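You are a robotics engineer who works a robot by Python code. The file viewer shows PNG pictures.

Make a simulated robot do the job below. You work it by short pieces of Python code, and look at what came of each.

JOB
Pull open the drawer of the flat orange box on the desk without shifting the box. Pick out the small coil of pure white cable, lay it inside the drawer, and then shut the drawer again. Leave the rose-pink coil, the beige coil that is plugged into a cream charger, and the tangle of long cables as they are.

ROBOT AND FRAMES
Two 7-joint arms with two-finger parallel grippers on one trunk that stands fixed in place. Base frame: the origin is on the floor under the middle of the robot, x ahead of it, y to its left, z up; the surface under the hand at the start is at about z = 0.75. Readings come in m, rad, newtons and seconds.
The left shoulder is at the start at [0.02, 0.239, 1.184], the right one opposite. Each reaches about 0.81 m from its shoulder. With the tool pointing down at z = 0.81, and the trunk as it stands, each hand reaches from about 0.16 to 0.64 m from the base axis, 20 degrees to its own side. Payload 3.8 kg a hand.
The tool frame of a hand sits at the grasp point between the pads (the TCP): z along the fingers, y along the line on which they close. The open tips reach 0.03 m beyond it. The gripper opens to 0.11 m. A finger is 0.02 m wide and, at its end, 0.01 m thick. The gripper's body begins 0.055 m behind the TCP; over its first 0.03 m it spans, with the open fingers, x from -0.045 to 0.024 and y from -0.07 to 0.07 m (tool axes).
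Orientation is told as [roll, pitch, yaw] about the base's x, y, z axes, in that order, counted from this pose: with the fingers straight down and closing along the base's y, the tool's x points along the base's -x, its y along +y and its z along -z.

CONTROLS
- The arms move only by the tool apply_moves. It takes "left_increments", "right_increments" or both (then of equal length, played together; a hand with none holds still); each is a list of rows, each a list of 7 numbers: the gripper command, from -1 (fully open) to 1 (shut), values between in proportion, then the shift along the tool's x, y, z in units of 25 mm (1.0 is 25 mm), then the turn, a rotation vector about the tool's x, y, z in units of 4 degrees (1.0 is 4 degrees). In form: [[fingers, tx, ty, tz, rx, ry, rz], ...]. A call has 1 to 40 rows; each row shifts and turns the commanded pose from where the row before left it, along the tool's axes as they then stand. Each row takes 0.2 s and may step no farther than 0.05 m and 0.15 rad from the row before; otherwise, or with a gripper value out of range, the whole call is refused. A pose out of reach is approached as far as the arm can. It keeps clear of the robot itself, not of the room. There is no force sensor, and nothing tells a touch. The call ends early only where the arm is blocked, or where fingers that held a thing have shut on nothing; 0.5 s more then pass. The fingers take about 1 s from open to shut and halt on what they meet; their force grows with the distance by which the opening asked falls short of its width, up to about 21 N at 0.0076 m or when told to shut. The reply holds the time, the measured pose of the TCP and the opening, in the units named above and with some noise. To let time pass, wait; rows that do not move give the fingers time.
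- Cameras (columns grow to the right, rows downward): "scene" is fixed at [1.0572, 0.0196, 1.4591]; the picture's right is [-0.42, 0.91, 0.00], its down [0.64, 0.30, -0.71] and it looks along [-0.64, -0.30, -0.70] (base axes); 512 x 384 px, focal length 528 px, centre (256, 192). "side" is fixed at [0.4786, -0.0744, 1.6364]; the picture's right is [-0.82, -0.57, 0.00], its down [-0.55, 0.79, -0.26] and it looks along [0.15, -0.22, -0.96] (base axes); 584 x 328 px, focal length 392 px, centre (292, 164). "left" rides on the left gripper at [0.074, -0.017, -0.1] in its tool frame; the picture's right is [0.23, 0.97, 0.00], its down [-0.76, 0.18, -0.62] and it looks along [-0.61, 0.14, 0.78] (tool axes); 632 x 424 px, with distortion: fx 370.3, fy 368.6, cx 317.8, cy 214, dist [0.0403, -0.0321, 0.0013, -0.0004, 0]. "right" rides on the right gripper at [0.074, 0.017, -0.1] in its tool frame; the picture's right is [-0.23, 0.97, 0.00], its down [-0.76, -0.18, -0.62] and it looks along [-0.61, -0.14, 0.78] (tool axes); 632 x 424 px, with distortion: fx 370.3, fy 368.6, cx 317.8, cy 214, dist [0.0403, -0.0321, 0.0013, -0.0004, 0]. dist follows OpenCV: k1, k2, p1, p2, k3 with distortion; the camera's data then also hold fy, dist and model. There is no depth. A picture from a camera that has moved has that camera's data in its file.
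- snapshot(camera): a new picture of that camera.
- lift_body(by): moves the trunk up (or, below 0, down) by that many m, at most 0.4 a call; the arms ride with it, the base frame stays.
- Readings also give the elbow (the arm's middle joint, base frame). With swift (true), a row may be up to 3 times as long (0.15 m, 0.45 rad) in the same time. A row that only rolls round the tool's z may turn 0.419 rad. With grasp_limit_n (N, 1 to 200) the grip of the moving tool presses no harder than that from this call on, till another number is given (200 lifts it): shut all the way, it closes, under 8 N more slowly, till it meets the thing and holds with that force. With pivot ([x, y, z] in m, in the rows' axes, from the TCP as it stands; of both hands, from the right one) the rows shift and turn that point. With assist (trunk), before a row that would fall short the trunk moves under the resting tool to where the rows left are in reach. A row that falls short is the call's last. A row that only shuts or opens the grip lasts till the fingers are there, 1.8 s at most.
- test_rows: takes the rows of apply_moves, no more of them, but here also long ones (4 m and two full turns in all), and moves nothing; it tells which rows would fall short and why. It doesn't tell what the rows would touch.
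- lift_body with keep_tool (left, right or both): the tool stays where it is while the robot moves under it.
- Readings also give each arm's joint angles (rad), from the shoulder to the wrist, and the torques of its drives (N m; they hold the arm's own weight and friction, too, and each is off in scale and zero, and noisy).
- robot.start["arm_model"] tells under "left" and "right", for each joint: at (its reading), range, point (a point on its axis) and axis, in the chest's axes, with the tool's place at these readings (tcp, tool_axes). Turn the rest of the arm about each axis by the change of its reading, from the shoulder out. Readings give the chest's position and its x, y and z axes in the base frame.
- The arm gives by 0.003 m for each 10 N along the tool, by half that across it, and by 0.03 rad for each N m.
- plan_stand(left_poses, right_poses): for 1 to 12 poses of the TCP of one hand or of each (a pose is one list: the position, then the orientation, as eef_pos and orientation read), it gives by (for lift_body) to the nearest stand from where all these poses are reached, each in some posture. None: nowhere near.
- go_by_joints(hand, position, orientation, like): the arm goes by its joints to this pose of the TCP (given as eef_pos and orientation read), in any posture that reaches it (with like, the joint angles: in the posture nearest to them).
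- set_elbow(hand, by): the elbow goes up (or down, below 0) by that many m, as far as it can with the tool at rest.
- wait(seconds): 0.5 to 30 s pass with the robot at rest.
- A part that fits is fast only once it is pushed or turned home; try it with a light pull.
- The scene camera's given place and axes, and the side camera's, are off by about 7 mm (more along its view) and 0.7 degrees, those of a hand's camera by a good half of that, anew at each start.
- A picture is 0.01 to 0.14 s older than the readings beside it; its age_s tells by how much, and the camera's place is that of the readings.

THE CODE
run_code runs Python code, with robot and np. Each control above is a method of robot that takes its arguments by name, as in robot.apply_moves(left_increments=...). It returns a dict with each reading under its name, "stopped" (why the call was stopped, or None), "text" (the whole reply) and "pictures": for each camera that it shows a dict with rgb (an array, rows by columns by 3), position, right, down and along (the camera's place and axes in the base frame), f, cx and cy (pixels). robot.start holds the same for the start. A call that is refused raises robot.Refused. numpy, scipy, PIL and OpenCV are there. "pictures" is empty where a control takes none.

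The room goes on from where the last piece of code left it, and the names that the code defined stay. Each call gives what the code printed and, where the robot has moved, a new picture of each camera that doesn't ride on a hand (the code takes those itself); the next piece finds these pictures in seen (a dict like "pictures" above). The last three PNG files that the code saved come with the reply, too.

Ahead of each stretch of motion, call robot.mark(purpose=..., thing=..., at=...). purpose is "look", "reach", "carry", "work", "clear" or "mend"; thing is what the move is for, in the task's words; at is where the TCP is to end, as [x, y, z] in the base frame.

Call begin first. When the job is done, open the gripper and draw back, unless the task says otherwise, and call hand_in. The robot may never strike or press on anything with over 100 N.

Request:
begin()

```text
The code runs in /workdir/runs/start0.
time: 0.0
left_eef_pos: [0.4876, 0.0276, 0.9998]
left_orientation: [0.0, 0.001, -0.001]
left_finger_gap: 0.11
left_joint angles: [1.557, 0.241, -1.532, 1.391, -1.59, 1.604, -1.99]
left_joint torques: [14.51, -0.34, 8.76, 0.71, -0.3, 0.2, 0.13]
left_elbow: [0.3406, 0.2875, 1.1798]
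right_eef_pos: [0.4471, -0.3754, 1.0227]
right_orientation: [0.0, -0.001, 0.001]
right_finger_gap: 0.1098
right_joint angles: [1.161, 1.054, -0.927, 1.723, -1.733, 1.874, -2.562]
right_joint torques: [9.88, 5.9, 6.54, -0.13, 0.13, 0.03, 0.09]
right_elbow: [0.1932, -0.5061, 1.1309]
trunk travel left (down, up): [-0.281, 0.289]
chest position: [0.0008, -0.0004, 1.1843]
chest axes: [[1.0, 0.0002, 0.0], [-0.0002, 1.0, 0.0], [0.0, 0.0, 1.0]]
at 0 s; pictures: scene, side
```

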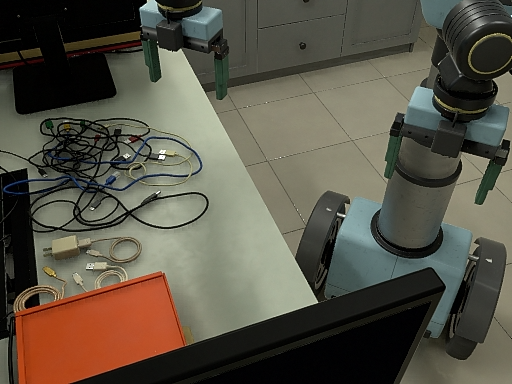

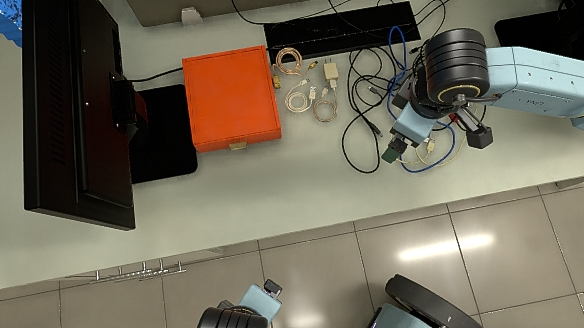

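```python
from PIL import Image
import cv2
print(robot.start.keys())
print(robot.start['arm_model'])
P={}
for c in ['scene','side','left','right']:
    r=robot.snapshot(camera=c)
    P[c]=r['pictures'][c]
    print(c,{k:v for k,v in P[c].items() if k!='rgb'})
def crop(pic,box,s,name):
    im=Image.fromarray(pic['rgb']).crop(box)
    im=im.resize((int(im.width*s),int(im.height*s)),Image.BICUBIC); im.save(name)
crop(P['side'],(160,20,400,190),5,'a.png')
crop(P['scene'],(0,200,250,384),5,'b.png')
Image.fromarray(np.hstack([P['left']['rgb'],P['right']['rgb']])).save('c.png')
```

```text
dict_keys(['stopped', 'text', 'time', 'left_eef_pos', 'left_orientation', 'left_finger_gap', 'left_joint angles', 'left_joint torques', 'left_elbow', 'right_eef_pos', 'right_orientation', 'right_finger_gap', 'right_joint angles', 'right_joint torques', 'right_elbow', 'trunk travel left (down, up)', 'chest position', 'chest axes', 'pictures', 'arm_model'])
{'left': {'at': [1.55648, 0.23998, -1.53205, 1.3919, -1.59069, 1.60308, -1.99002], 'range': [[-1.15192, 2.96706], [-0.40143, 2.56563], [-2.56563, 2.56563], [0.03491, 2.51327], [-2.86234, 2.86234], [-2.00713, 2.00713], [-3.00197, 3.00197]], 'point': [[0.02, 0.1698, 0.0], [0.02, 0.2388, 0.0], [0.1139, 0.2618, -0.0013], [0.3402, 0.2867, -0.0034], [0.406, 0.2118, -0.001], [0.4883, 0.0271, 0.0056], [0.4883, 0.0271, -0.0494]], 'axis': [[0.0, -1.0, 0.0], [0.0143, 0.0, 0.9999], [-0.9712, -0.2377, 0.0139], [-0.0051, -0.0377, -0.9993], [-0.4071, 0.9128, -0.0324], [0.9133, 0.4073, -0.0001], [0.0, 0.0, 1.0]], 'slides': [False, False, False, False, False, False, False], 'tcp': [0.4883, 0.0271, -0.1844], 'tool_axes': [[-1.0, -0.0003, 0.0], [-0.0003, 1.0, 0.0], [0.0, 0.0, -1.0]]}, 'right': {'at': [1.16029, 1.054, -0.92764, 1.72229, -1.73276, 1.87448, -2.56302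], 'range': [[-1.15192, 2.96706], [-0.40143, 2.56563], [-2.56563, 2.56563], [0.03491, 2.51327], [-2.86234, 2.86234], [-2.00713, 2.00713], [-3.00197, 3.00197]], 'point': [[0.02, -0.1698, 0.0], [0.02, -0.2388, 0.0], [0.0638, -0.3229, -0.0191], [0.192, -0.5074, -0.0555], [0.2852, -0.4814, -0.0316], [0.4469, -0.3757, 0.0289], [0.4469, -0.3757, -0.0261]], 'axis': [[0.0, -1.0, 0.0], [-0.3991, 0.0, -0.9169], [0.453, -0.8695, -0.1971], [-0.1588, -0.2963, 0.9418], [0.7988, 0.522, 0.2989], [-0.547, 0.8371, -0.0001], [0.0, -0.0001, -1.0]], 'slides': [False, False, False, False, False, False, False], 'tcp': [0.4469, -0.3758, -0.1611], 'tool_axes': [[-1.0, -0.0002, 0.0], [-0.0002, 1.0, -0.0001], [0.0, -0.0001, -1.0]]}}
scene {'position': array([1.0572, 0.0196, 1.4591]), 'right': array([-0.4198,  0.9076,  0.    ]), 'down': array([ 0.6396,  0.2958, -0.7095]), 'along': array([-0.644 , -0.2978, -0.7047]), 'f': 527.5, 'cx': 256.0, 'cy': 192.0, 'age_s': 0.1}
side {'position': array([ 0.4786, -0.0744,  1.6364]), 'right': array([-0.8219, -0.5697,  0.    ]), 'down': array([-0.5493,  0.7925, -0.2648]), 'along': array([ 0.1508, -0.2176, -0.9643]), 'f': 391.7, 'cx': 292.0, 'cy': 164.0, 'age_s': 0.114}
left {'position': array([0.4138, 0.0106, 1.0983]), 'right': array([-0.2273,  0.9738, -0.0011]), 'down': array([0.7612, 0.1784, 0.6234]), 'along': array([ 0.6073,  0.1408, -0.7819]), 'f': 370.3, 'cx': 317.8, 'cy': 214.0, 'fy': 368.6, 'dist': array([ 0.0403, -0.0321,  0.0013, -0.0004,  0.    ]), 'model': 'radial', 'age_s': 0.11}
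right {'position': array([ 0.3733, -0.3585,  1.1219]), 'right': array([0.2265, 0.974 , 0.0013]), 'down': array([ 0.7617, -0.178 ,  0.623 ]), 'along': array([ 0.607 , -0.1402, -0.7822]), 'f': 370.3, 'cx': 317.8, 'cy': 214.0, 'fy': 368.6, 'dist': array([ 0.0403, -0.0321,  0.0013, -0.0004,  0.    ]), 'model': 'radial', 'age_s': 0.125}
at 0 s; pictures: a.png, b.png, c.png
```

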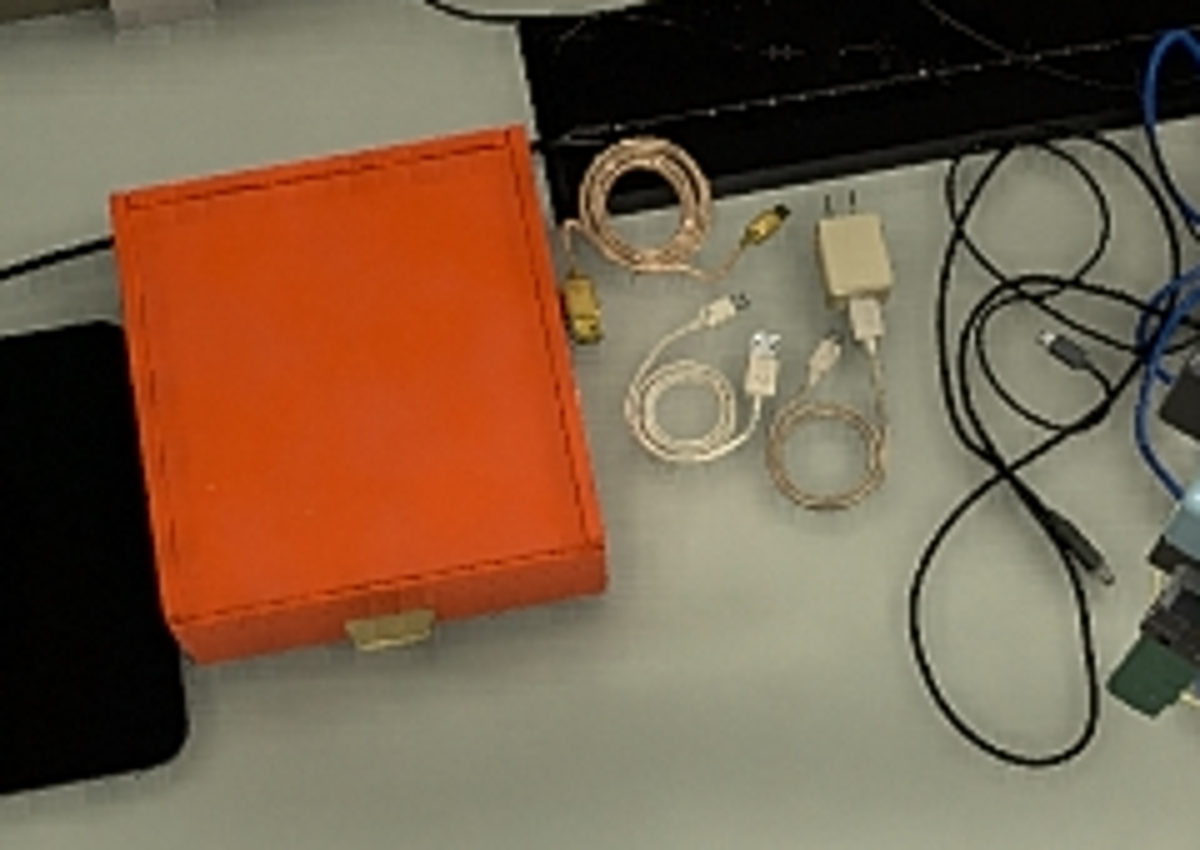

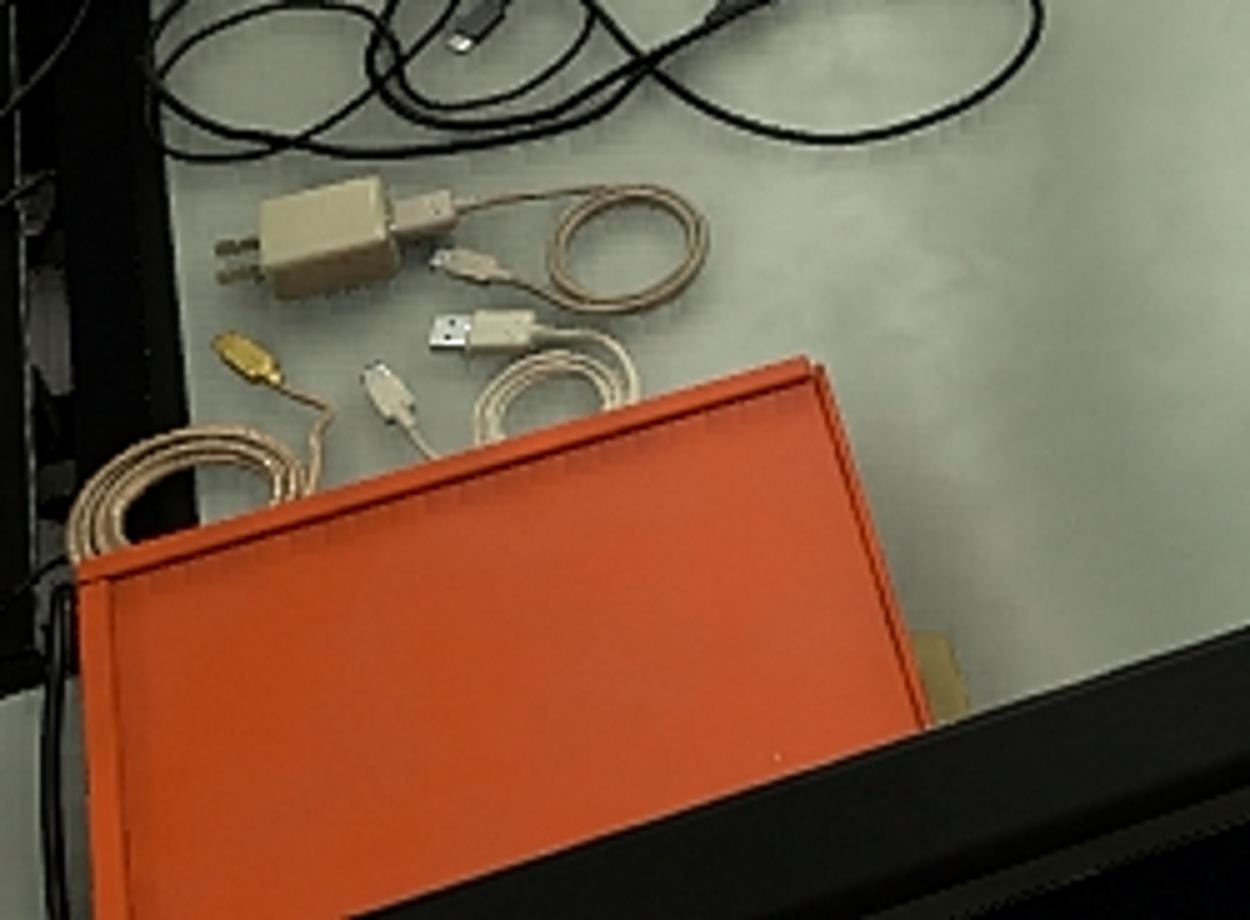

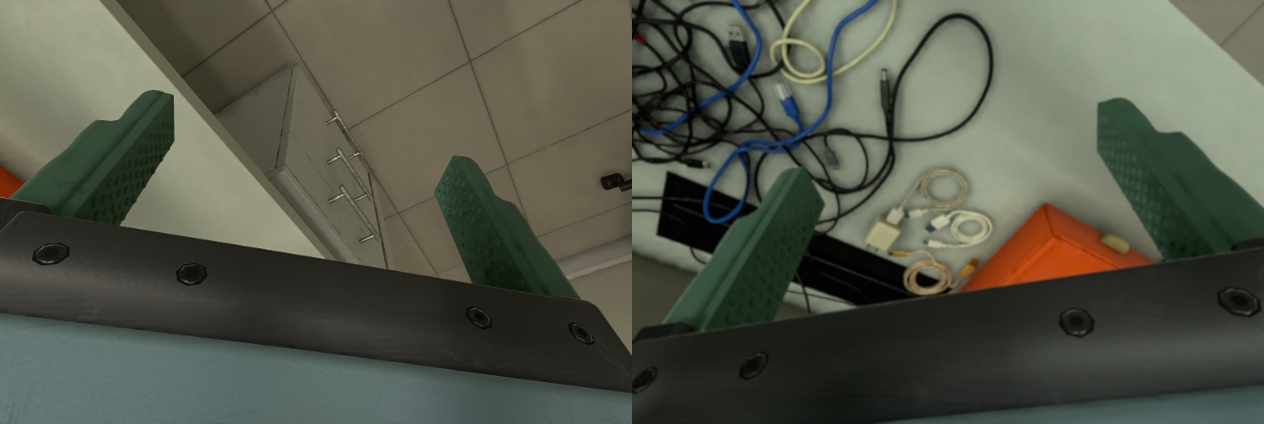

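```python
def ray(pic,uv):
    uv=np.array(uv,float)
    if 'dist' in pic:
        K=np.array([[pic['f'],0,pic['cx']],[0,pic['fy'],pic['cy']],[0,0,1]])
        x,y=cv2.undistortPoints(uv.reshape(1,1,2),K,np.array(pic['dist'])).ravel()
    else:
        x,y=(uv[0]-pic['cx'])/pic['f'],(uv[1]-pic['cy'])/pic['f']
    d=x*np.array(pic['right'])+y*np.array(pic['down'])+np.array(pic['along'])
    return np.array(pic['position']),d/np.linalg.norm(d)
def onz(pic,uv,z):
    o,d=ray(pic,uv); return o+d*(z-o[2])/d[2]
def tri(*obs):
    A=np.zeros((3,3));b=np.zeros(3)
    for pic,uv in obs:
        o,d=ray(pic,uv);M=np.eye(3)-np.outer(d,d);A+=M;b+=M@o
    p=np.linalg.solve(A,b)
    res=[np.linalg.norm(np.cross(p-ray(pic,uv)[0],ray(pic,uv)[1])) for pic,uv in obs]
    return p,np.array(res)
def proj(pic,p):
    p=np.atleast_2d(p)-np.array(pic['position'])
    q=np.stack([p@pic['right'],p@pic['down'],p@pic['along']],1)
    K=np.array([[pic['f'],0,pic['cx']],[0,pic.get('fy',pic['f']),pic['cy']],[0,0,1]])
    return cv2.projectPoints(q,np.zeros(3),np.zeros(3),K,np.array(pic.get('dist',np.zeros(5))))[0].reshape(-1,2)
np.set_printoptions(precision=4,suppress=True)
crop(P['right'],(210,140,550,320),4,'a.png')
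crop(P['side'],(180,110,300,170),10,'b.png')
crop(P['side'],(0,0,584,328),2,'c.png')
```

```text
at 0 s; pictures: a.png, b.png, c.png
```

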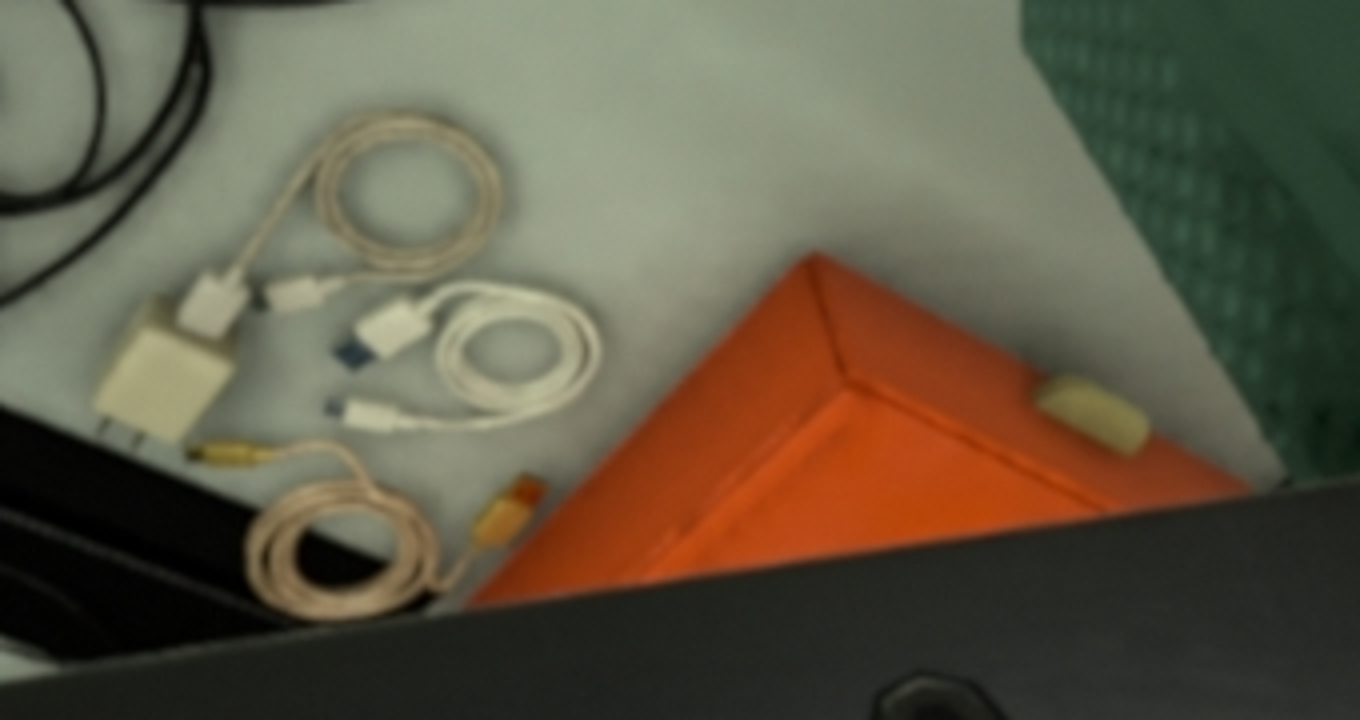

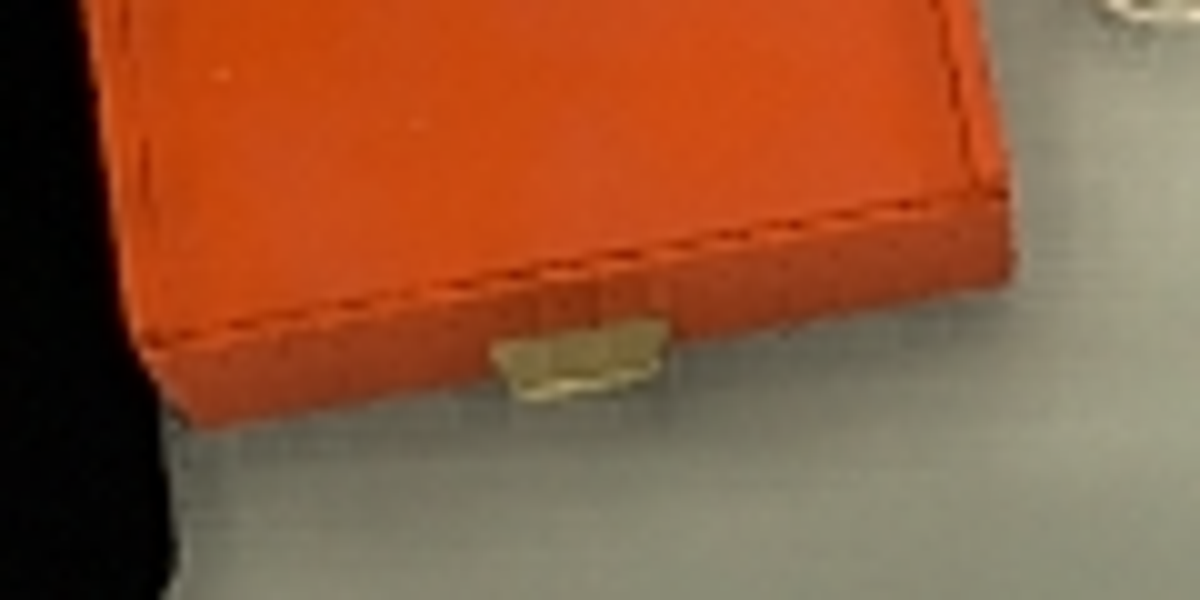

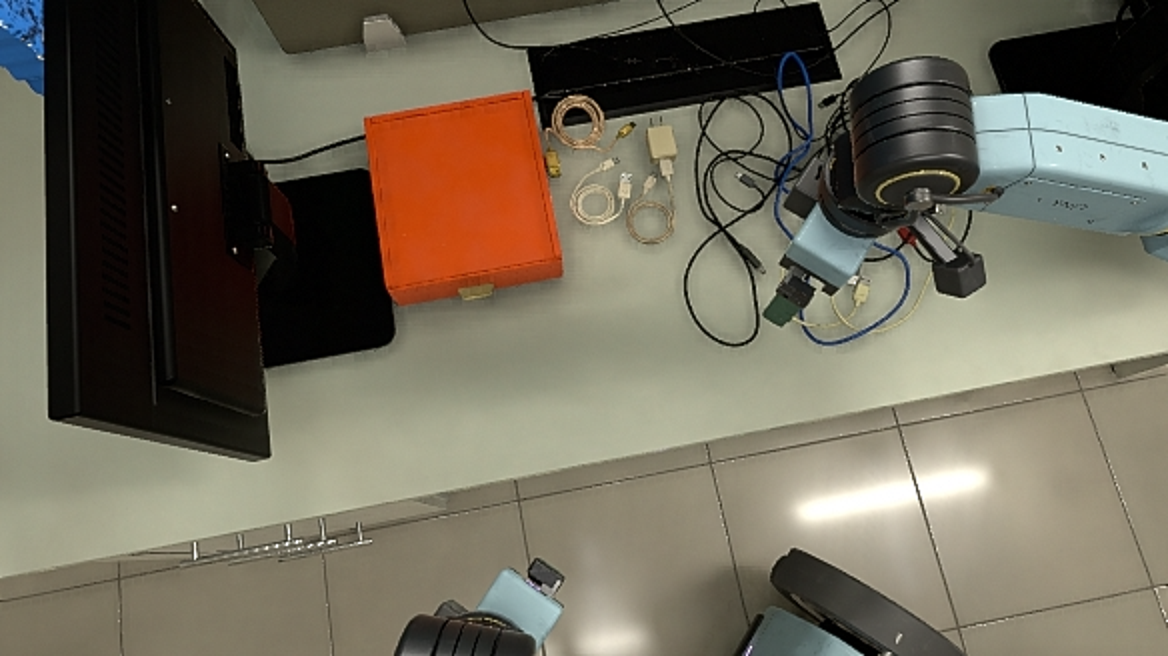

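```python
S,C,R=P['side'],P['scene'],P['right']
s5=lambda u,v:(S,(160+u/5-.5,20+v/5-.5))
s10=lambda u,v:(S,(180+u/10-.5,110+v/10-.5))
c5=lambda u,v:(C,(u/5-.5,200+v/5-.5))
r4=lambda u,v:(R,(210+u/4-.5,140+v/4-.5))
for n,o in dict(
 frtop=[s10(1005,195),c5(822,362),r4(846,380)],
 frbot=[s10(1015,283),r4(815,250)],
 backtop=[s5(523,126),c5(76,564)],
 tabR=[s10(668,320),c5(912,632),r4(1035,402)],
 tabRo=[s10(655,372),c5(947,635),r4(1065,377)],
 tabL=[s10(492,345),r4(1132,455)],
 tabLo=[s10(525,398),r4(1150,420)],
 wcoil=[s5(688,408),c5(550,415),r4(512,350)],
 bcoil=[s5(823,455),c5(628,248),r4(408,192)],
 usb=[s5(765,342),c5(450,332),r4(354,352)],
 mic=[s5(738,300),c5(374,372),r4(333,408)],
 gold=[s5(765,226),c5(250,360),r4(232,453)],
 ).items():
    print(n,*tri(*o))
for n,o in dict(fl=s10(140,350),fr=s10(1005,195),bl=s5(112,195),br=s5(523,126)).items():
    print(n,onz(*o,0.82))
for n,o in dict(flb=s10(198,432),frb=s10(1015,283),e1=(S,(0,289)),e2=(S,(583,176)),m1=(S,(197,171)),m2=(S,(133,184)),m3=(S,(184,84))).items():
    print(n,onz(*o,0.75))
print('monitor',tri((S,(25,208)),(C,(445,287))),tri((S,(25,208)),(C,(430,268))),tri((S,(38,208)),(C,(430,268))))
```

```text
frtop [ 0.676  -0.3105  0.8067] [0.0029 0.0007 0.0035]
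frbot [ 0.6725 -0.3083  0.7519] [0.0047 0.0047]
backtop [ 0.829  -0.4631  0.8129] [0.0011 0.0011]
tabR [ 0.7295 -0.2496  0.7755] [0.0034 0.0018 0.0051]
tabRo [ 0.7248 -0.2395  0.7723] [0.0027 0.0029 0.0055]
tabL [ 0.7558 -0.2199  0.7807] [0.0048 0.0048]
tabLo [ 0.7425 -0.2145  0.7793] [0.0046 0.0046]
wcoil [ 0.6968 -0.4102  0.7459] [0.0047 0.0008 0.0055]
bcoil [ 0.6276 -0.4284  0.7446] [0.0047 0.0009 0.0052]
usb [ 0.6845 -0.4608  0.7472] [0.0049 0.0007 0.0048]
mic [ 0.7084 -0.4738  0.7462] [0.0043 0.0011 0.004 ]
gold [ 0.7212 -0.5152  0.7456] [0.0044 0.0008 0.0041]
fl [ 0.8089 -0.1721  0.82  ]
fr [ 0.6739 -0.3096  0.82  ]
bl [ 0.9629 -0.3221  0.82  ]
br [ 0.8266 -0.461   0.82  ]
flb [ 0.8132 -0.1723  0.75  ]
frb [ 0.6758 -0.3128  0.75  ]
e1 [0.9757 0.3144 0.75  ]
e2 [ 0.0441 -0.6364  0.75  ]
m1 [ 0.7899 -0.1341  0.75  ]
m2 [ 0.8923 -0.0253  0.75  ]
m3 [ 0.9554 -0.291   0.75  ]
monitor (array([0.7999, 0.0521, 1.1444]), array([0.002, 0.002])) (array([0.794 , 0.0439, 1.1539]), array([0.0077, 0.0077])) (array([0.7867, 0.0408, 1.1442]), array([0.004, 0.004]))
at 0 s; pictures: none, as the robot has not moved
```

```python
from scipy.spatial.transform import Rotation as Ro
from scipy.optimize import least_squares
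R0=np.diag([-1.,1,-1])
def o2R(o): return Ro.from_euler('xyz',o).as_matrix()@R0
def R2o(R_): return Ro.from_matrix(R_@R0.T).as_euler('xyz')
def Rht(head,tilt):
    # camera on the far/top side; fingers lean towards heading
    h,t=np.radians([head,tilt]); f=np.array([np.cos(h),np.sin(h),0]); up=np.array([0,0,1.])
    z=f*np.sin(t)-up*np.cos(t); x=f*np.cos(t)+up*np.sin(t)
    return np.stack([x,np.cross(z,x),z],1)
AM=robot.start['arm_model']['right']
def fk(q,chest):
    T=np.eye(4); pts=[]
    for i in range(7):
        a=np.array(AM['axis'][i]);a/=np.linalg.norm(a);p=np.array(AM['point'][i])
        pts.append(T[:3,:3]@p+T[:3,3]+chest)
        M=np.eye(4);M[:3,:3]=Ro.from_rotvec(a*(q[i]-AM['at'][i])).as_matrix();M[:3,3]=p-M[:3,:3]@p
        T=T@M
    return T[:3,:3]@np.array(AM['tcp'])+T[:3,3]+chest,T[:3,:3]@np.array(AM['tool_axes']).T,np.array(pts)
q0=np.array(AM['at']);ch0=np.array(robot.start['chest position'])
for e in [0.035,0.1,0.2,0.3,0.4,0.5,0.6,0.7,0.8,1.0]:
    q=q0.copy();q[3]=e;p,Rr,pts=fk(q,ch0);print(e,np.linalg.norm(pts[5]-pts[1]))
tab=np.array([0.738,-0.231,0.777]); coil=np.array([0.70,-0.39,0.755])
for t in [45,50,55,60,65]:
    Rr=Rht(-44.5,t);p=tab-0.022*Rr[:,2];w=p-0.19*Rr[:,2]
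    print('tab',t,w,np.hypot(w[0]-.0208,w[1]+.239),robot.plan_stand(right_poses=[list(p)+list(R2o(Rr))])['text'])
for t in [20,25,30,35]:
    Rr=Rht(-13,t);p=coil-0.028*Rr[:,2];w=p-0.19*Rr[:,2]
    print('coil',t,w,np.hypot(w[0]-.0208,w[1]+.239),robot.plan_stand(right_poses=[list(p)+list(R2o(Rr))])['text'])
for z in [0.8,0.85,0.9]: print(onz(S,(135,229),z),onz(S,(122,50),z),onz(S,(147,110),z))
print(onz(S,(23,0),1.145))
```

```text
0.035 0.6209324066440519
0.1 0.6221753208410141
0.2 0.6228061493052109
0.3 0.6218827318327814
0.4 0.6194073874128477
0.5 0.6153863327299922
0.6 0.609829667454474
0.7 0.602751350399611
0.8 0.594169166686713
1.0 0.5725832130691612
tab 45 [ 0.6311 -0.1259  0.9269] 0.6206653900221337 by: None
tab 50 [ 0.6222 -0.1172  0.9133] 0.6135834312541406 by: None
tab 55 [ 0.6141 -0.1093  0.8986] 0.6073514691139084 by: None
tab 60 [ 0.607  -0.1023  0.883 ] 0.6019724290388947 by: None
tab 65 [ 0.601  -0.0963  0.8666] 0.5974431176655853 by: None
coil 20 [ 0.6274 -0.3732  0.9599] 0.6212251222565737 by: None
coil 25 [ 0.6102 -0.3693  0.9526] 0.6036554821220248 by: None
coil 30 [ 0.5938 -0.3655  0.9438] 0.5867870251877113 by: -0.2
coil 35 [ 0.5782 -0.3619  0.9336] 0.5707481283723127 by: -0.2
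[0.8014 0.0436 0.8   ] [ 1.1077 -0.2639  0.8   ] [ 0.9571 -0.1789  0.8   ]
[0.7821 0.0366 0.85  ] [ 1.0701 -0.2526  0.85  ] [ 0.9285 -0.1727  0.85  ]
[0.7628 0.0295 0.9   ] [ 1.0325 -0.2412  0.9   ] [ 0.8999 -0.1664  0.9   ]
[ 1.0229 -0.1655  1.145 ]
at 0 s; pictures: scene, side
```

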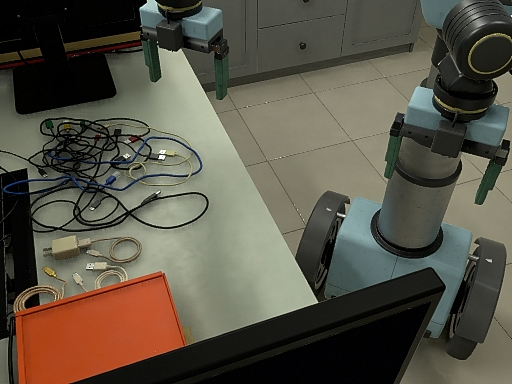

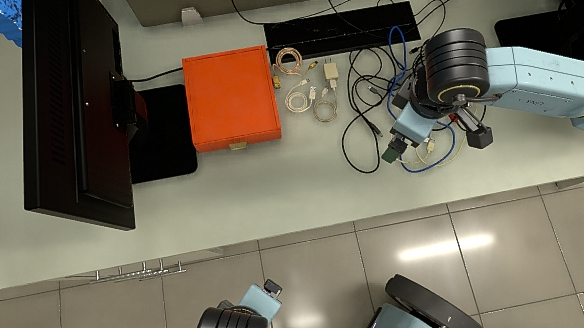

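```python
for h,t in [(-44.5,70),(-44.5,75),(-44.5,80),(-40,60),(-35,60),(-30,60),(-20,60),(0,60),(-40,65),(-35,65),(0,40),(0,35)]:
    Rr=Rht(h,t);p=tab-0.022*Rr[:,2];w=p-0.19*Rr[:,2]
    print('tab',h,t,w,np.hypot(w[0]-.0208,w[1]+.239),robot.plan_stand(right_poses=[list(p)+list(R2o(Rr))])['text'])
st=robot.start
pr0=np.array(st['right_eef_pos']);Rr0=o2R(st['right_orientation'])
# pure reach test: go +x in 1 cm steps
rows=[[-1,-4,0,0,0,0,0]]+[[-1,-0.2,0,0,0,0,0]]*25
r=robot.test_rows(right_increments=rows);print(r['text'])
for k in range(0,20): print(k+1,np.linalg.norm(pr0+[0.1+0.005*k,0,0.19]-np.array([0.0208,-0.2392,1.1843])))
```

```text
tab -44.5 70 [ 0.5959 -0.0914  0.8495] 0.5937562608525623 by: None
tab -44.5 75 [ 0.5919 -0.0875  0.8319] 0.590902534307193 by: None
tab -44.5 80 [ 0.5891 -0.0847  0.8138] 0.588872450926643 by: None
tab -40 60 [ 0.5974 -0.113   0.883 ] 0.5901666382780617 by: None
tab -35 60 [ 0.5876 -0.1257  0.883 ] 0.5780201997600484 by: -0.2
tab -30 60 [ 0.579  -0.1392  0.883 ] 0.5670511609059788 by: -0.2
tab -20 60 [ 0.5655 -0.1682  0.883 ] 0.5492563413481611 by: -0.2
tab 0 60 [ 0.5544 -0.231   0.883 ] 0.5336625807493527 by: -0.2
tab -40 65 [ 0.5908 -0.1075  0.8666] 0.5849867421112845 by: None
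tab -35 65 [ 0.5806 -0.1208  0.8666] 0.5721539792935307 by: -0.2
tab 0 40 [ 0.6017 -0.231   0.9394] 0.5809841083167265 by: -0.2
tab 0 35 [ 0.6164 -0.231   0.9507] 0.5956555202423411 by: None
right hand would fall short: row 14, 15, 16, 17, 18, 19, 20, 21, 22, 23, 24, 25, 26 (row 14: joint 7 at its end (1 is at the shoulder); short by 0.004 m and 0.0 rad; no clear posture reaches the last pose from here; it does with the tool turned by [0.0, -0.524, 0.0] rad about the base axes; with assist the robot looks for a place from which the rows are in reach)
1 0.5443791785143881
2 0.549214611968764
3 0.5540529667820577
4 0.5588941670835365
5 0.563738139564816
6 0.5685848133743989
7 0.5734341200172867
8 0.5782859932593907
9 0.5831403690364781
10 0.5879971853674132
11 0.592856382271457
12 0.5977179016894173
13 0.6025816874084375
14 0.6074476849902385
15 0.6123158417026298
16 0.617186106454123
17 0.6220584297314843
18 0.6269327635400785
19 0.6318090613468598
20 0.6366872780258767
at 0 s; pictures: scene, side
```

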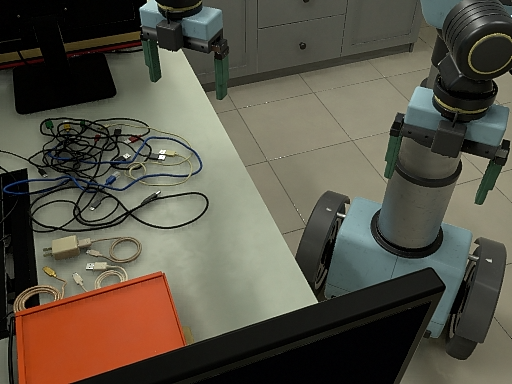

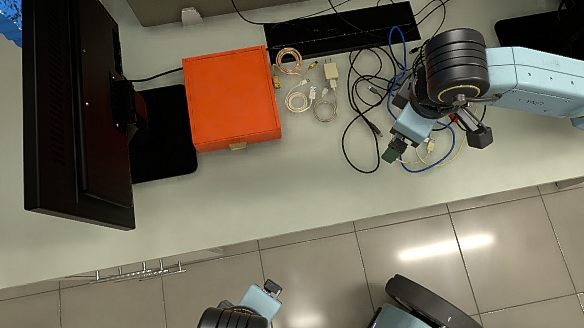

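```python
def rows_from(poses,p0,Rs,g):
    rows=[];p,Rc=np.array(p0),Rs
    g=np.broadcast_to(g,(len(poses),))
    for (pn,Rn),gi in zip(poses,g):
        d=Rc.T@(pn-p); rv=Ro.from_matrix(Rc.T@Rn).as_rotvec()
        rows.append([float(gi)]+list(map(float,d/0.025))+list(map(float,np.degrees(rv)/4)))
        p,Rc=pn,Rn
    return rows
def ease(n,a=0.2):
    t=np.linspace(0,1,n+1)[1:]; v=1/(1-a)
    return np.where(t<a,v*t*t/(2*a),np.where(t>1-a,1-v*(1-t)**2/(2*a),v*(t-a/2)))
def Rz(d): return Ro.from_euler('z',d,degrees=True).as_matrix()
def approach(pe,h,t,n=34):
    out=[]
    for s in ease(n,0.15):
        Rr=Rht(h,t*s)@Rz(-(180-h)*(1-s))
        out.append((pr0+(pe-pr0)*s,Rr))
    return out
print(approach(pr0,-44.5,60)[0][1],Rr0)
for h,t,drop in [(-44.5,55,0.25),(-44.5,60,0.25),(-44.5,65,0.25),(-44.5,65,0.275),(-44.5,70,0.275)]:
    Rr=Rht(h,t);pg=tab-0.022*Rr[:,2]+[0,0,drop]; f=np.array([np.cos(np.radians(h)),np.sin(np.radians(h)),0])
    ps=approach(pg-0.06*f,h,t,20)+[(pg+f*d,Rr) for d in np.arange(-0.04,0.055,0.005)]
    r=robot.test_rows(right_increments=rows_from(ps,pr0,Rr0,-1),left_increments=[[-1,0.2,1,0,0,0,0]]*10+[[-1,0,0,0,0,0,0]]*(len(ps)-10))
    print(h,t,drop,r['text'])
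    print([ (i+1,round(np.linalg.norm(p-0.19*Rr[:,2]-np.array([0.0208,-0.2392,1.1843])),4)) for i,(p,_) in enumerate(ps) if i>=20 and i%2==0])
```

```text
[[-0.9999  0.0133  0.0025]
 [ 0.0133  0.9999 -0.0025]
 [-0.0026 -0.0025 -1.    ]] [[-1.    -0.001  0.001]
 [-0.001  1.     0.   ]
 [-0.001  0.    -1.   ]]
-44.5 55 0.25 right hand would fall short: row 35, 36, 37, 38, 39 (row 35: the arm is stretched; short by 0.004 m and 0.0 rad; no clear posture reaches the last pose from here; with assist the robot looks for a place from which the rows are in reach)
[(21, np.float64(0.5876)), (23, np.float64(0.5926)), (25, np.float64(0.5978)), (27, np.float64(0.603)), (29, np.float64(0.6084)), (31, np.float64(0.614)), (33, np.float64(0.6196)), (35, np.float64(0.6253)), (37, np.float64(0.6312)), (39, np.float64(0.6371))]
-44.5 60 0.25 right hand would fall short: row 37, 38, 39 (row 37: the arm is stretched; short by 0.006 m and 0.0 rad; no clear posture reaches the last pose from here; it does with the tool turned by [0.192, -0.192, 0.454] rad about the base axes; with assist the robot looks for a place from which the rows are in reach)
[(21, np.float64(0.5839)), (23, np.float64(0.5887)), (25, np.float64(0.5938)), (27, np.float64(0.5989)), (29, np.float64(0.6042)), (31, np.float64(0.6096)), (33, np.float64(0.6151)), (35, np.float64(0.6207)), (37, np.float64(0.6264)), (39, np.float64(0.6323))]
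-44.5 65 0.25 right hand would fall short: row 38, 39 (row 38: the arm is stretched; short by 0.006 m and 0.0 rad; no clear posture reaches the last pose from here; it does with the tool turned by [0.157, -0.157, 0.471] rad about the base axes; with assist the robot looks for a place from which the rows are in reach)
[(21, np.float64(0.5815)), (23, np.float64(0.5862)), (25, np.float64(0.5911)), (27, np.float64(0.5962)), (29, np.float64(0.6013)), (31, np.float64(0.6066)), (33, np.float64(0.612)), (35, np.float64(0.6175)), (37, np.float64(0.6231)), (39, np.float64(0.6288))]
-44.5 65 0.275 right hand would fall short: row 39 (row 39: the arm is stretched; short by 0.006 m and 0.0 rad; no clear posture reaches the last pose from here; it does with the tool turned by [0.157, -0.157, 0.471] rad about the base axes; with assist the robot looks for a place from which the rows are in reach)
[(21, np.float64(0.5791)), (23, np.float64(0.5839)), (25, np.float64(0.5888)), (27, np.float64(0.5938)), (29, np.float64(0.599)), (31, np.float64(0.6043)), (33, np.float64(0.6097)), (35, np.float64(0.6153)), (37, np.float64(0.6209)), (39, np.float64(0.6266))]
-44.5 70 0.275 right hand would fall short: row 39 (row 39: the arm is stretched; short by 0.003 m and 0.0 rad; another posture of the arm reaches the last pose; with assist the robot looks for a place from which the rows are in reach)
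[(21, np.float64(0.5773)), (23, np.float64(0.582)), (25, np.float64(0.5868)), (27, np.float64(0.5917)), (29, np.float64(0.5968)), (31, np.float64(0.602)), (33, np.float64(0.6073)), (35, np.float64(0.6128)), (37, np.float64(0.6183)), (39, np.float64(0.624))]
at 0 s; pictures: scene, side
```

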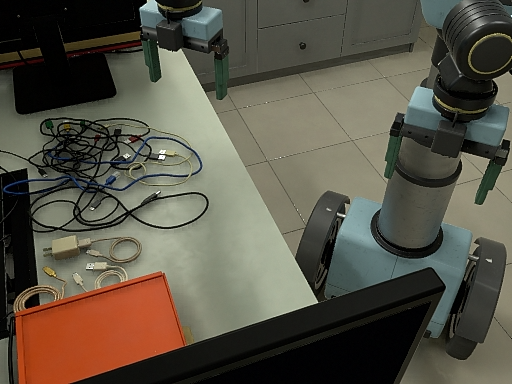

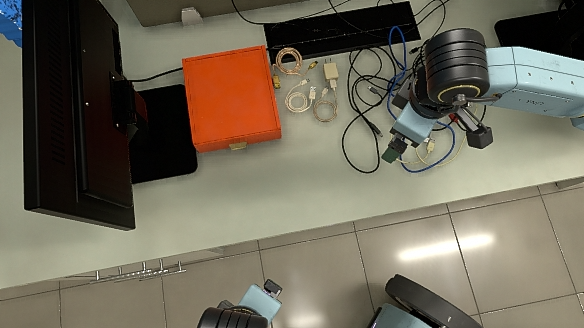

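```python
h,t=-44.5,60
Rt=Rht(h,t); f=np.array([np.cos(np.radians(h)),np.sin(np.radians(h)),0])
pe=tab-0.022*Rt[:,2]-0.055*f+[0,0,0.25+0.035]
n=34
ps=approach(pe,h,t,n)
g=-1+0.8*ease(n)
rr=rows_from(ps,pr0,R0,g)
pl0=np.array(st['left_eef_pos'])
sl=np.concatenate([ease(20),np.ones(n-20)])
rl=rows_from([(pl0+np.array([-0.05,0.2,0])*s,R0) for s in sl],pl0,R0,-1)
print(max(np.radians(4*np.linalg.norm(r[4:])) for r in rr))
tr=robot.test_rows(right_increments=rr,left_increments=rl);print(tr['text'])
if 'short' not in tr['text'] or 'no row' in tr['text'].lower():
    robot.mark(purpose='reach',thing='drawer of the flat orange box',at=list(map(float,tab-0.022*Rt[:,2])))
    r=robot.apply_moves(right_increments=rr,left_increments=rl);print(r['text'])
    cur=(ps[-1][0].copy(),ps[-1][1].copy());print(cur[0],R2o(cur[1]))
    r1=robot.snapshot(camera='right');H1=r1['pictures']['right'];crop(H1,(0,0,632,424),2,'a.png')
```

```text
0.1403315190120311
every row is in reach
time: 7.3
left_eef_pos: [0.4383, 0.227, 0.9992]
left_orientation: [0.0, 0.001, -0.001]
left_finger_gap: 0.11
left_joint angles: [1.536, 0.852, -1.511, 1.857, -1.583, 1.609, -2.136]
left_joint torques: [11.72, 0.0, 9.16, 0.65, -0.16, 0.19, 0.06]
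left_elbow: [0.2546, 0.4632, 1.1776]
right_eef_pos: [0.6847, -0.1788, 1.0736]
right_orientation: [0.005, 1.047, 2.366]
right_finger_gap: 0.0661
right_joint angles: [1.59, 0.159, -1.677, 0.981, -2.543, 1.557, 1.648]
right_joint torques: [16.88, 2.18, 5.64, -1.32, -0.81, 0.1, -0.01]
right_elbow: [0.343, -0.2605, 1.1882]
left joints allow a turn about the tool's z of: [0.873, -5.061]
right joints allow a turn about the tool's z of: [1.396, -4.887]
trunk travel left (down, up): [-0.281, 0.289]
chest position: [0.0001, -0.0002, 1.1837]
chest axes: [[1.0, 0.0, 0.0001], [0.0, 1.0, 0.0], [-0.0001, 0.0, 1.0]]
[ 0.6852 -0.1791  1.073 ] [0.     1.0472 2.3649]
at 7 s; pictures: scene, side, a.png
```

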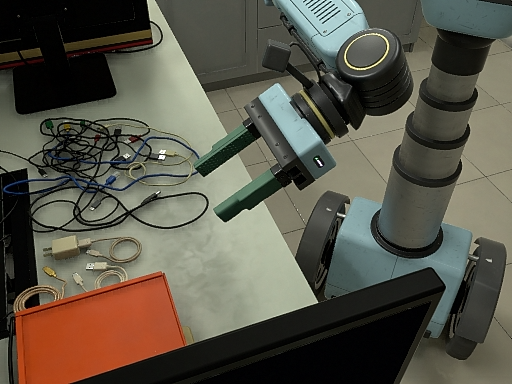

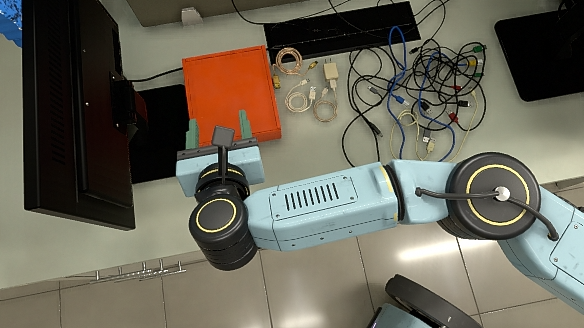

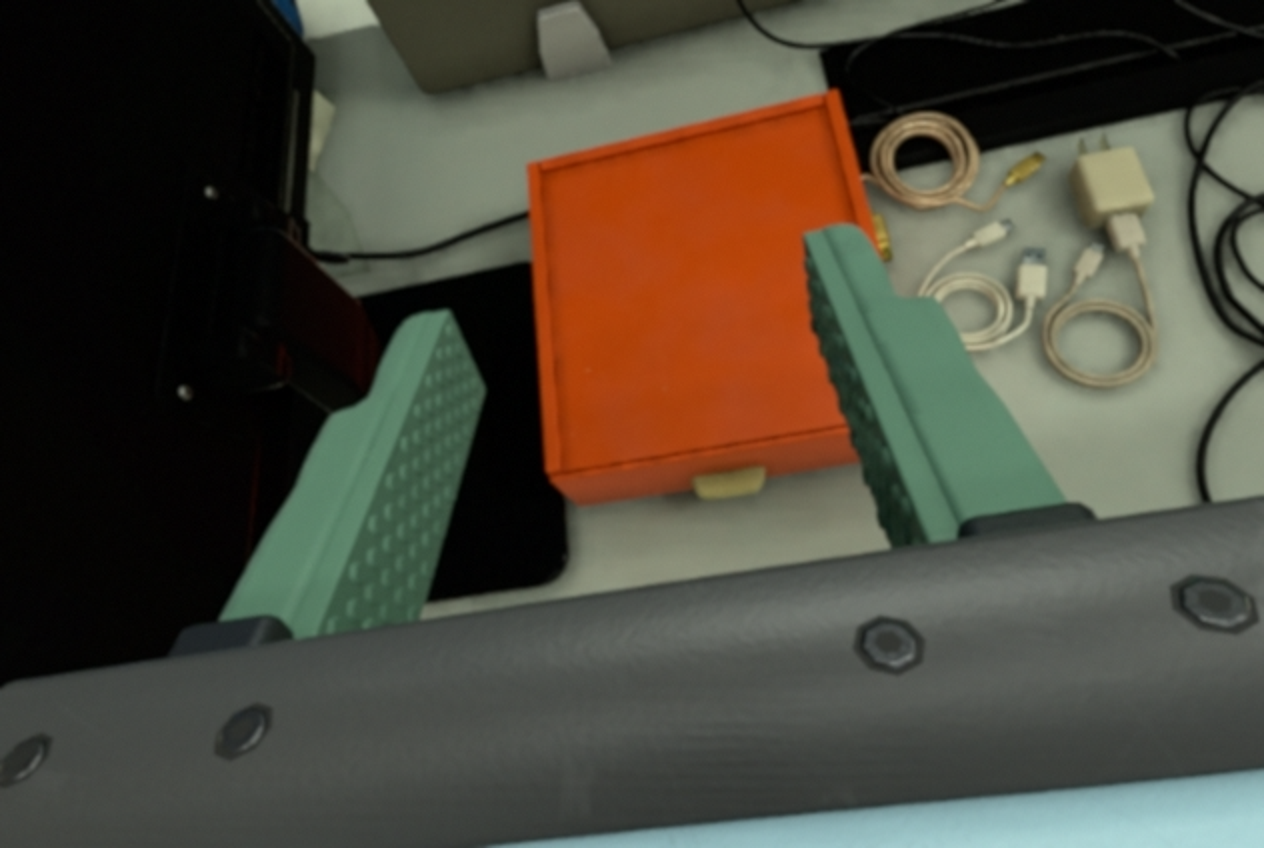

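```python
S1,C1=seen['side'],seen['scene']
h1=lambda u,v:(H1,(u/2-.5,v/2-.5))
print(onz(*h1(730,484),0.777), onz(*h1(548,478),0.81), onz(*h1(578,505),0.75),onz(*h1(529,164),0.812),onz(*h1(838,89),0.812))
tp=onz(*h1(730,497),0.777)
gapf=(tp-(cur[0]+0.03*Rt[:,2]))@f;print('tip to tab',gapf)
if gapf>0.02:
    r=robot.lift_body(by=-0.25);print(r['text'])
    cur=(cur[0]+[0,0,-0.25],cur[1])
    r2=robot.snapshot(camera='right');H2=r2['pictures']['right'];crop(H2,(0,0,632,424),2,'a.png')
```

```text
[ 0.7335 -0.2328  0.777 ] [ 0.809  -0.1715  0.81  ] [ 0.8088 -0.1719  0.75  ] [ 0.9615 -0.3265  0.812 ] [ 0.8219 -0.4694  0.812 ]
tip to tab 0.038603648511590594
time: 10.8
left_eef_pos: [0.4386, 0.2276, 0.751]
left_orientation: [0.0, 0.001, -0.001]
left_finger_gap: 0.11
left_joint angles: [1.543, 0.852, -1.518, 1.857, -1.58, 1.606, -2.136]
left_joint torques: [11.15, 0.06, 8.29, 0.76, -0.35, 0.06, 0.02]
left_elbow: [0.2548, 0.4609, 0.9291]
right_eef_pos: [0.6841, -0.1796, 0.8229]
right_orientation: [0.005, 1.047, 2.368]
right_finger_gap: 0.0661
right_joint angles: [1.588, 0.157, -1.672, 0.977, -2.548, 1.555, 1.644]
right_joint torques: [16.01, 1.6, 4.96, -1.09, -0.95, 0.07, 0.05]
right_elbow: [0.3416, -0.2594, 0.9392]
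trunk travel left (down, up): [-0.031, 0.539]
chest position: [-0.0002, 0.0011, 0.936]
chest axes: [[1.0, 0.0, 0.0], [0.0, 1.0, 0.0], [0.0, 0.0, 1.0]]
at 11 s; pictures: scene, side, a.png
```

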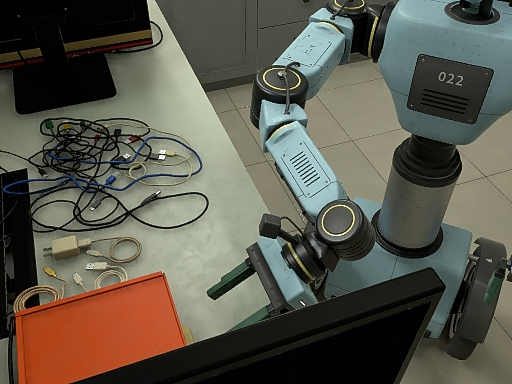

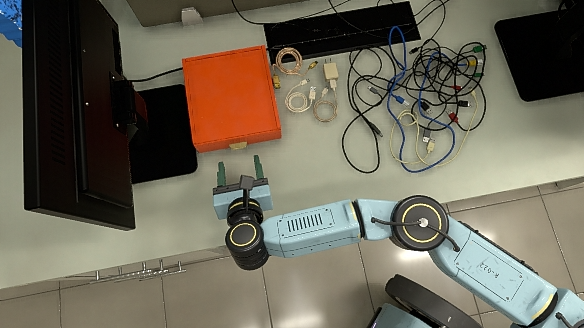

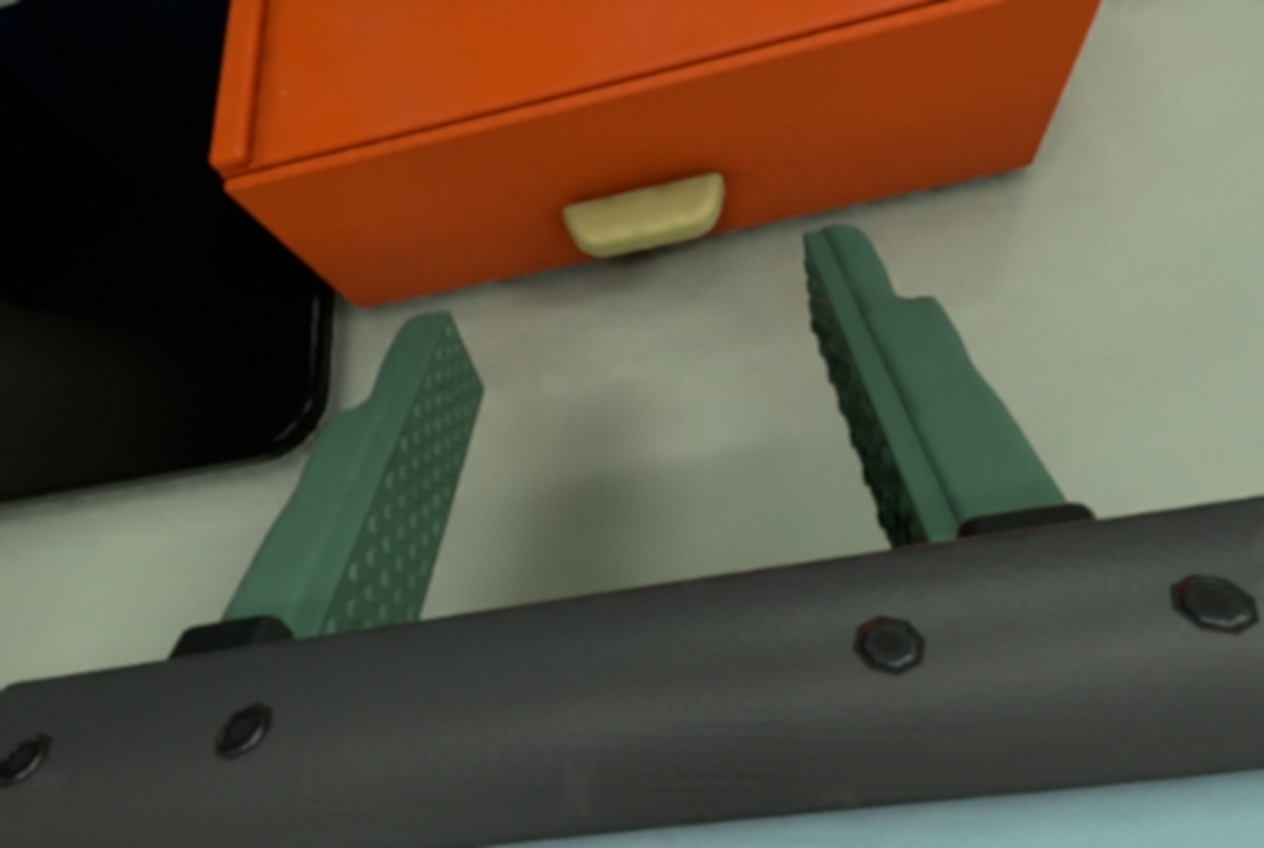

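```python
def avg(cam,n=4):
    rs=[robot.snapshot(camera=cam) for _ in range(n)]
    ps_=[r['pictures'][cam] for r in rs];p=dict(ps_[0])
    p['rgb']=np.mean([q['rgb'] for q in ps_],0).round().astype(np.uint8)
    for k in ['position','right','down','along']: p[k]=np.mean([q[k] for q in ps_],0)
    if 'right_eef_pos' in rs[0]:
        p['tp']=np.mean([r['right_eef_pos'] for r in rs],0); p['tR']=Ro.from_matrix([o2R(r['right_orientation']) for r in rs]).mean().as_matrix()
    return p
print(r2['text'],r2.keys())
from PIL import ImageDraw
def over(pic,box,s,name,pts=None,lines=None):
    im=Image.fromarray(pic['rgb']).crop(box); im=im.resize((int(im.width*s),int(im.height*s)),Image.BICUBIC);d=ImageDraw.Draw(im)
    tf=lambda P_:(proj(pic,np.array(P_))+.5-np.array(box[:2]))*s
    if pts is not None:
        for u,v in tf(pts): d.ellipse((u-3,v-3,u+3,v+3),outline=(0,0,255))
    for l in lines or []: d.line([tuple(x) for x in tf(l)],fill=(0,0,255))
    im.save(name)
tp_,tR_=np.array(r['right_eef_pos']),o2R(r['right_orientation'])
tips=[tp_+tR_@np.array([x,y,0.03]) for x in(-.01,.01) for y in (-.033,.033)]
over(H2,(160,60,460,230),4.5,'a.png',tips)
crop(H1,(260,180,460,280),6,'b.png')
S2,C2=seen['side'],seen['scene']
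over(S2,(180,110,300,200),10,'c.png',tips)
```

```text
taken dict_keys(['stopped', 'text', 'taken', 'pictures'])
at 11 s; pictures: a.png, b.png, c.png
```

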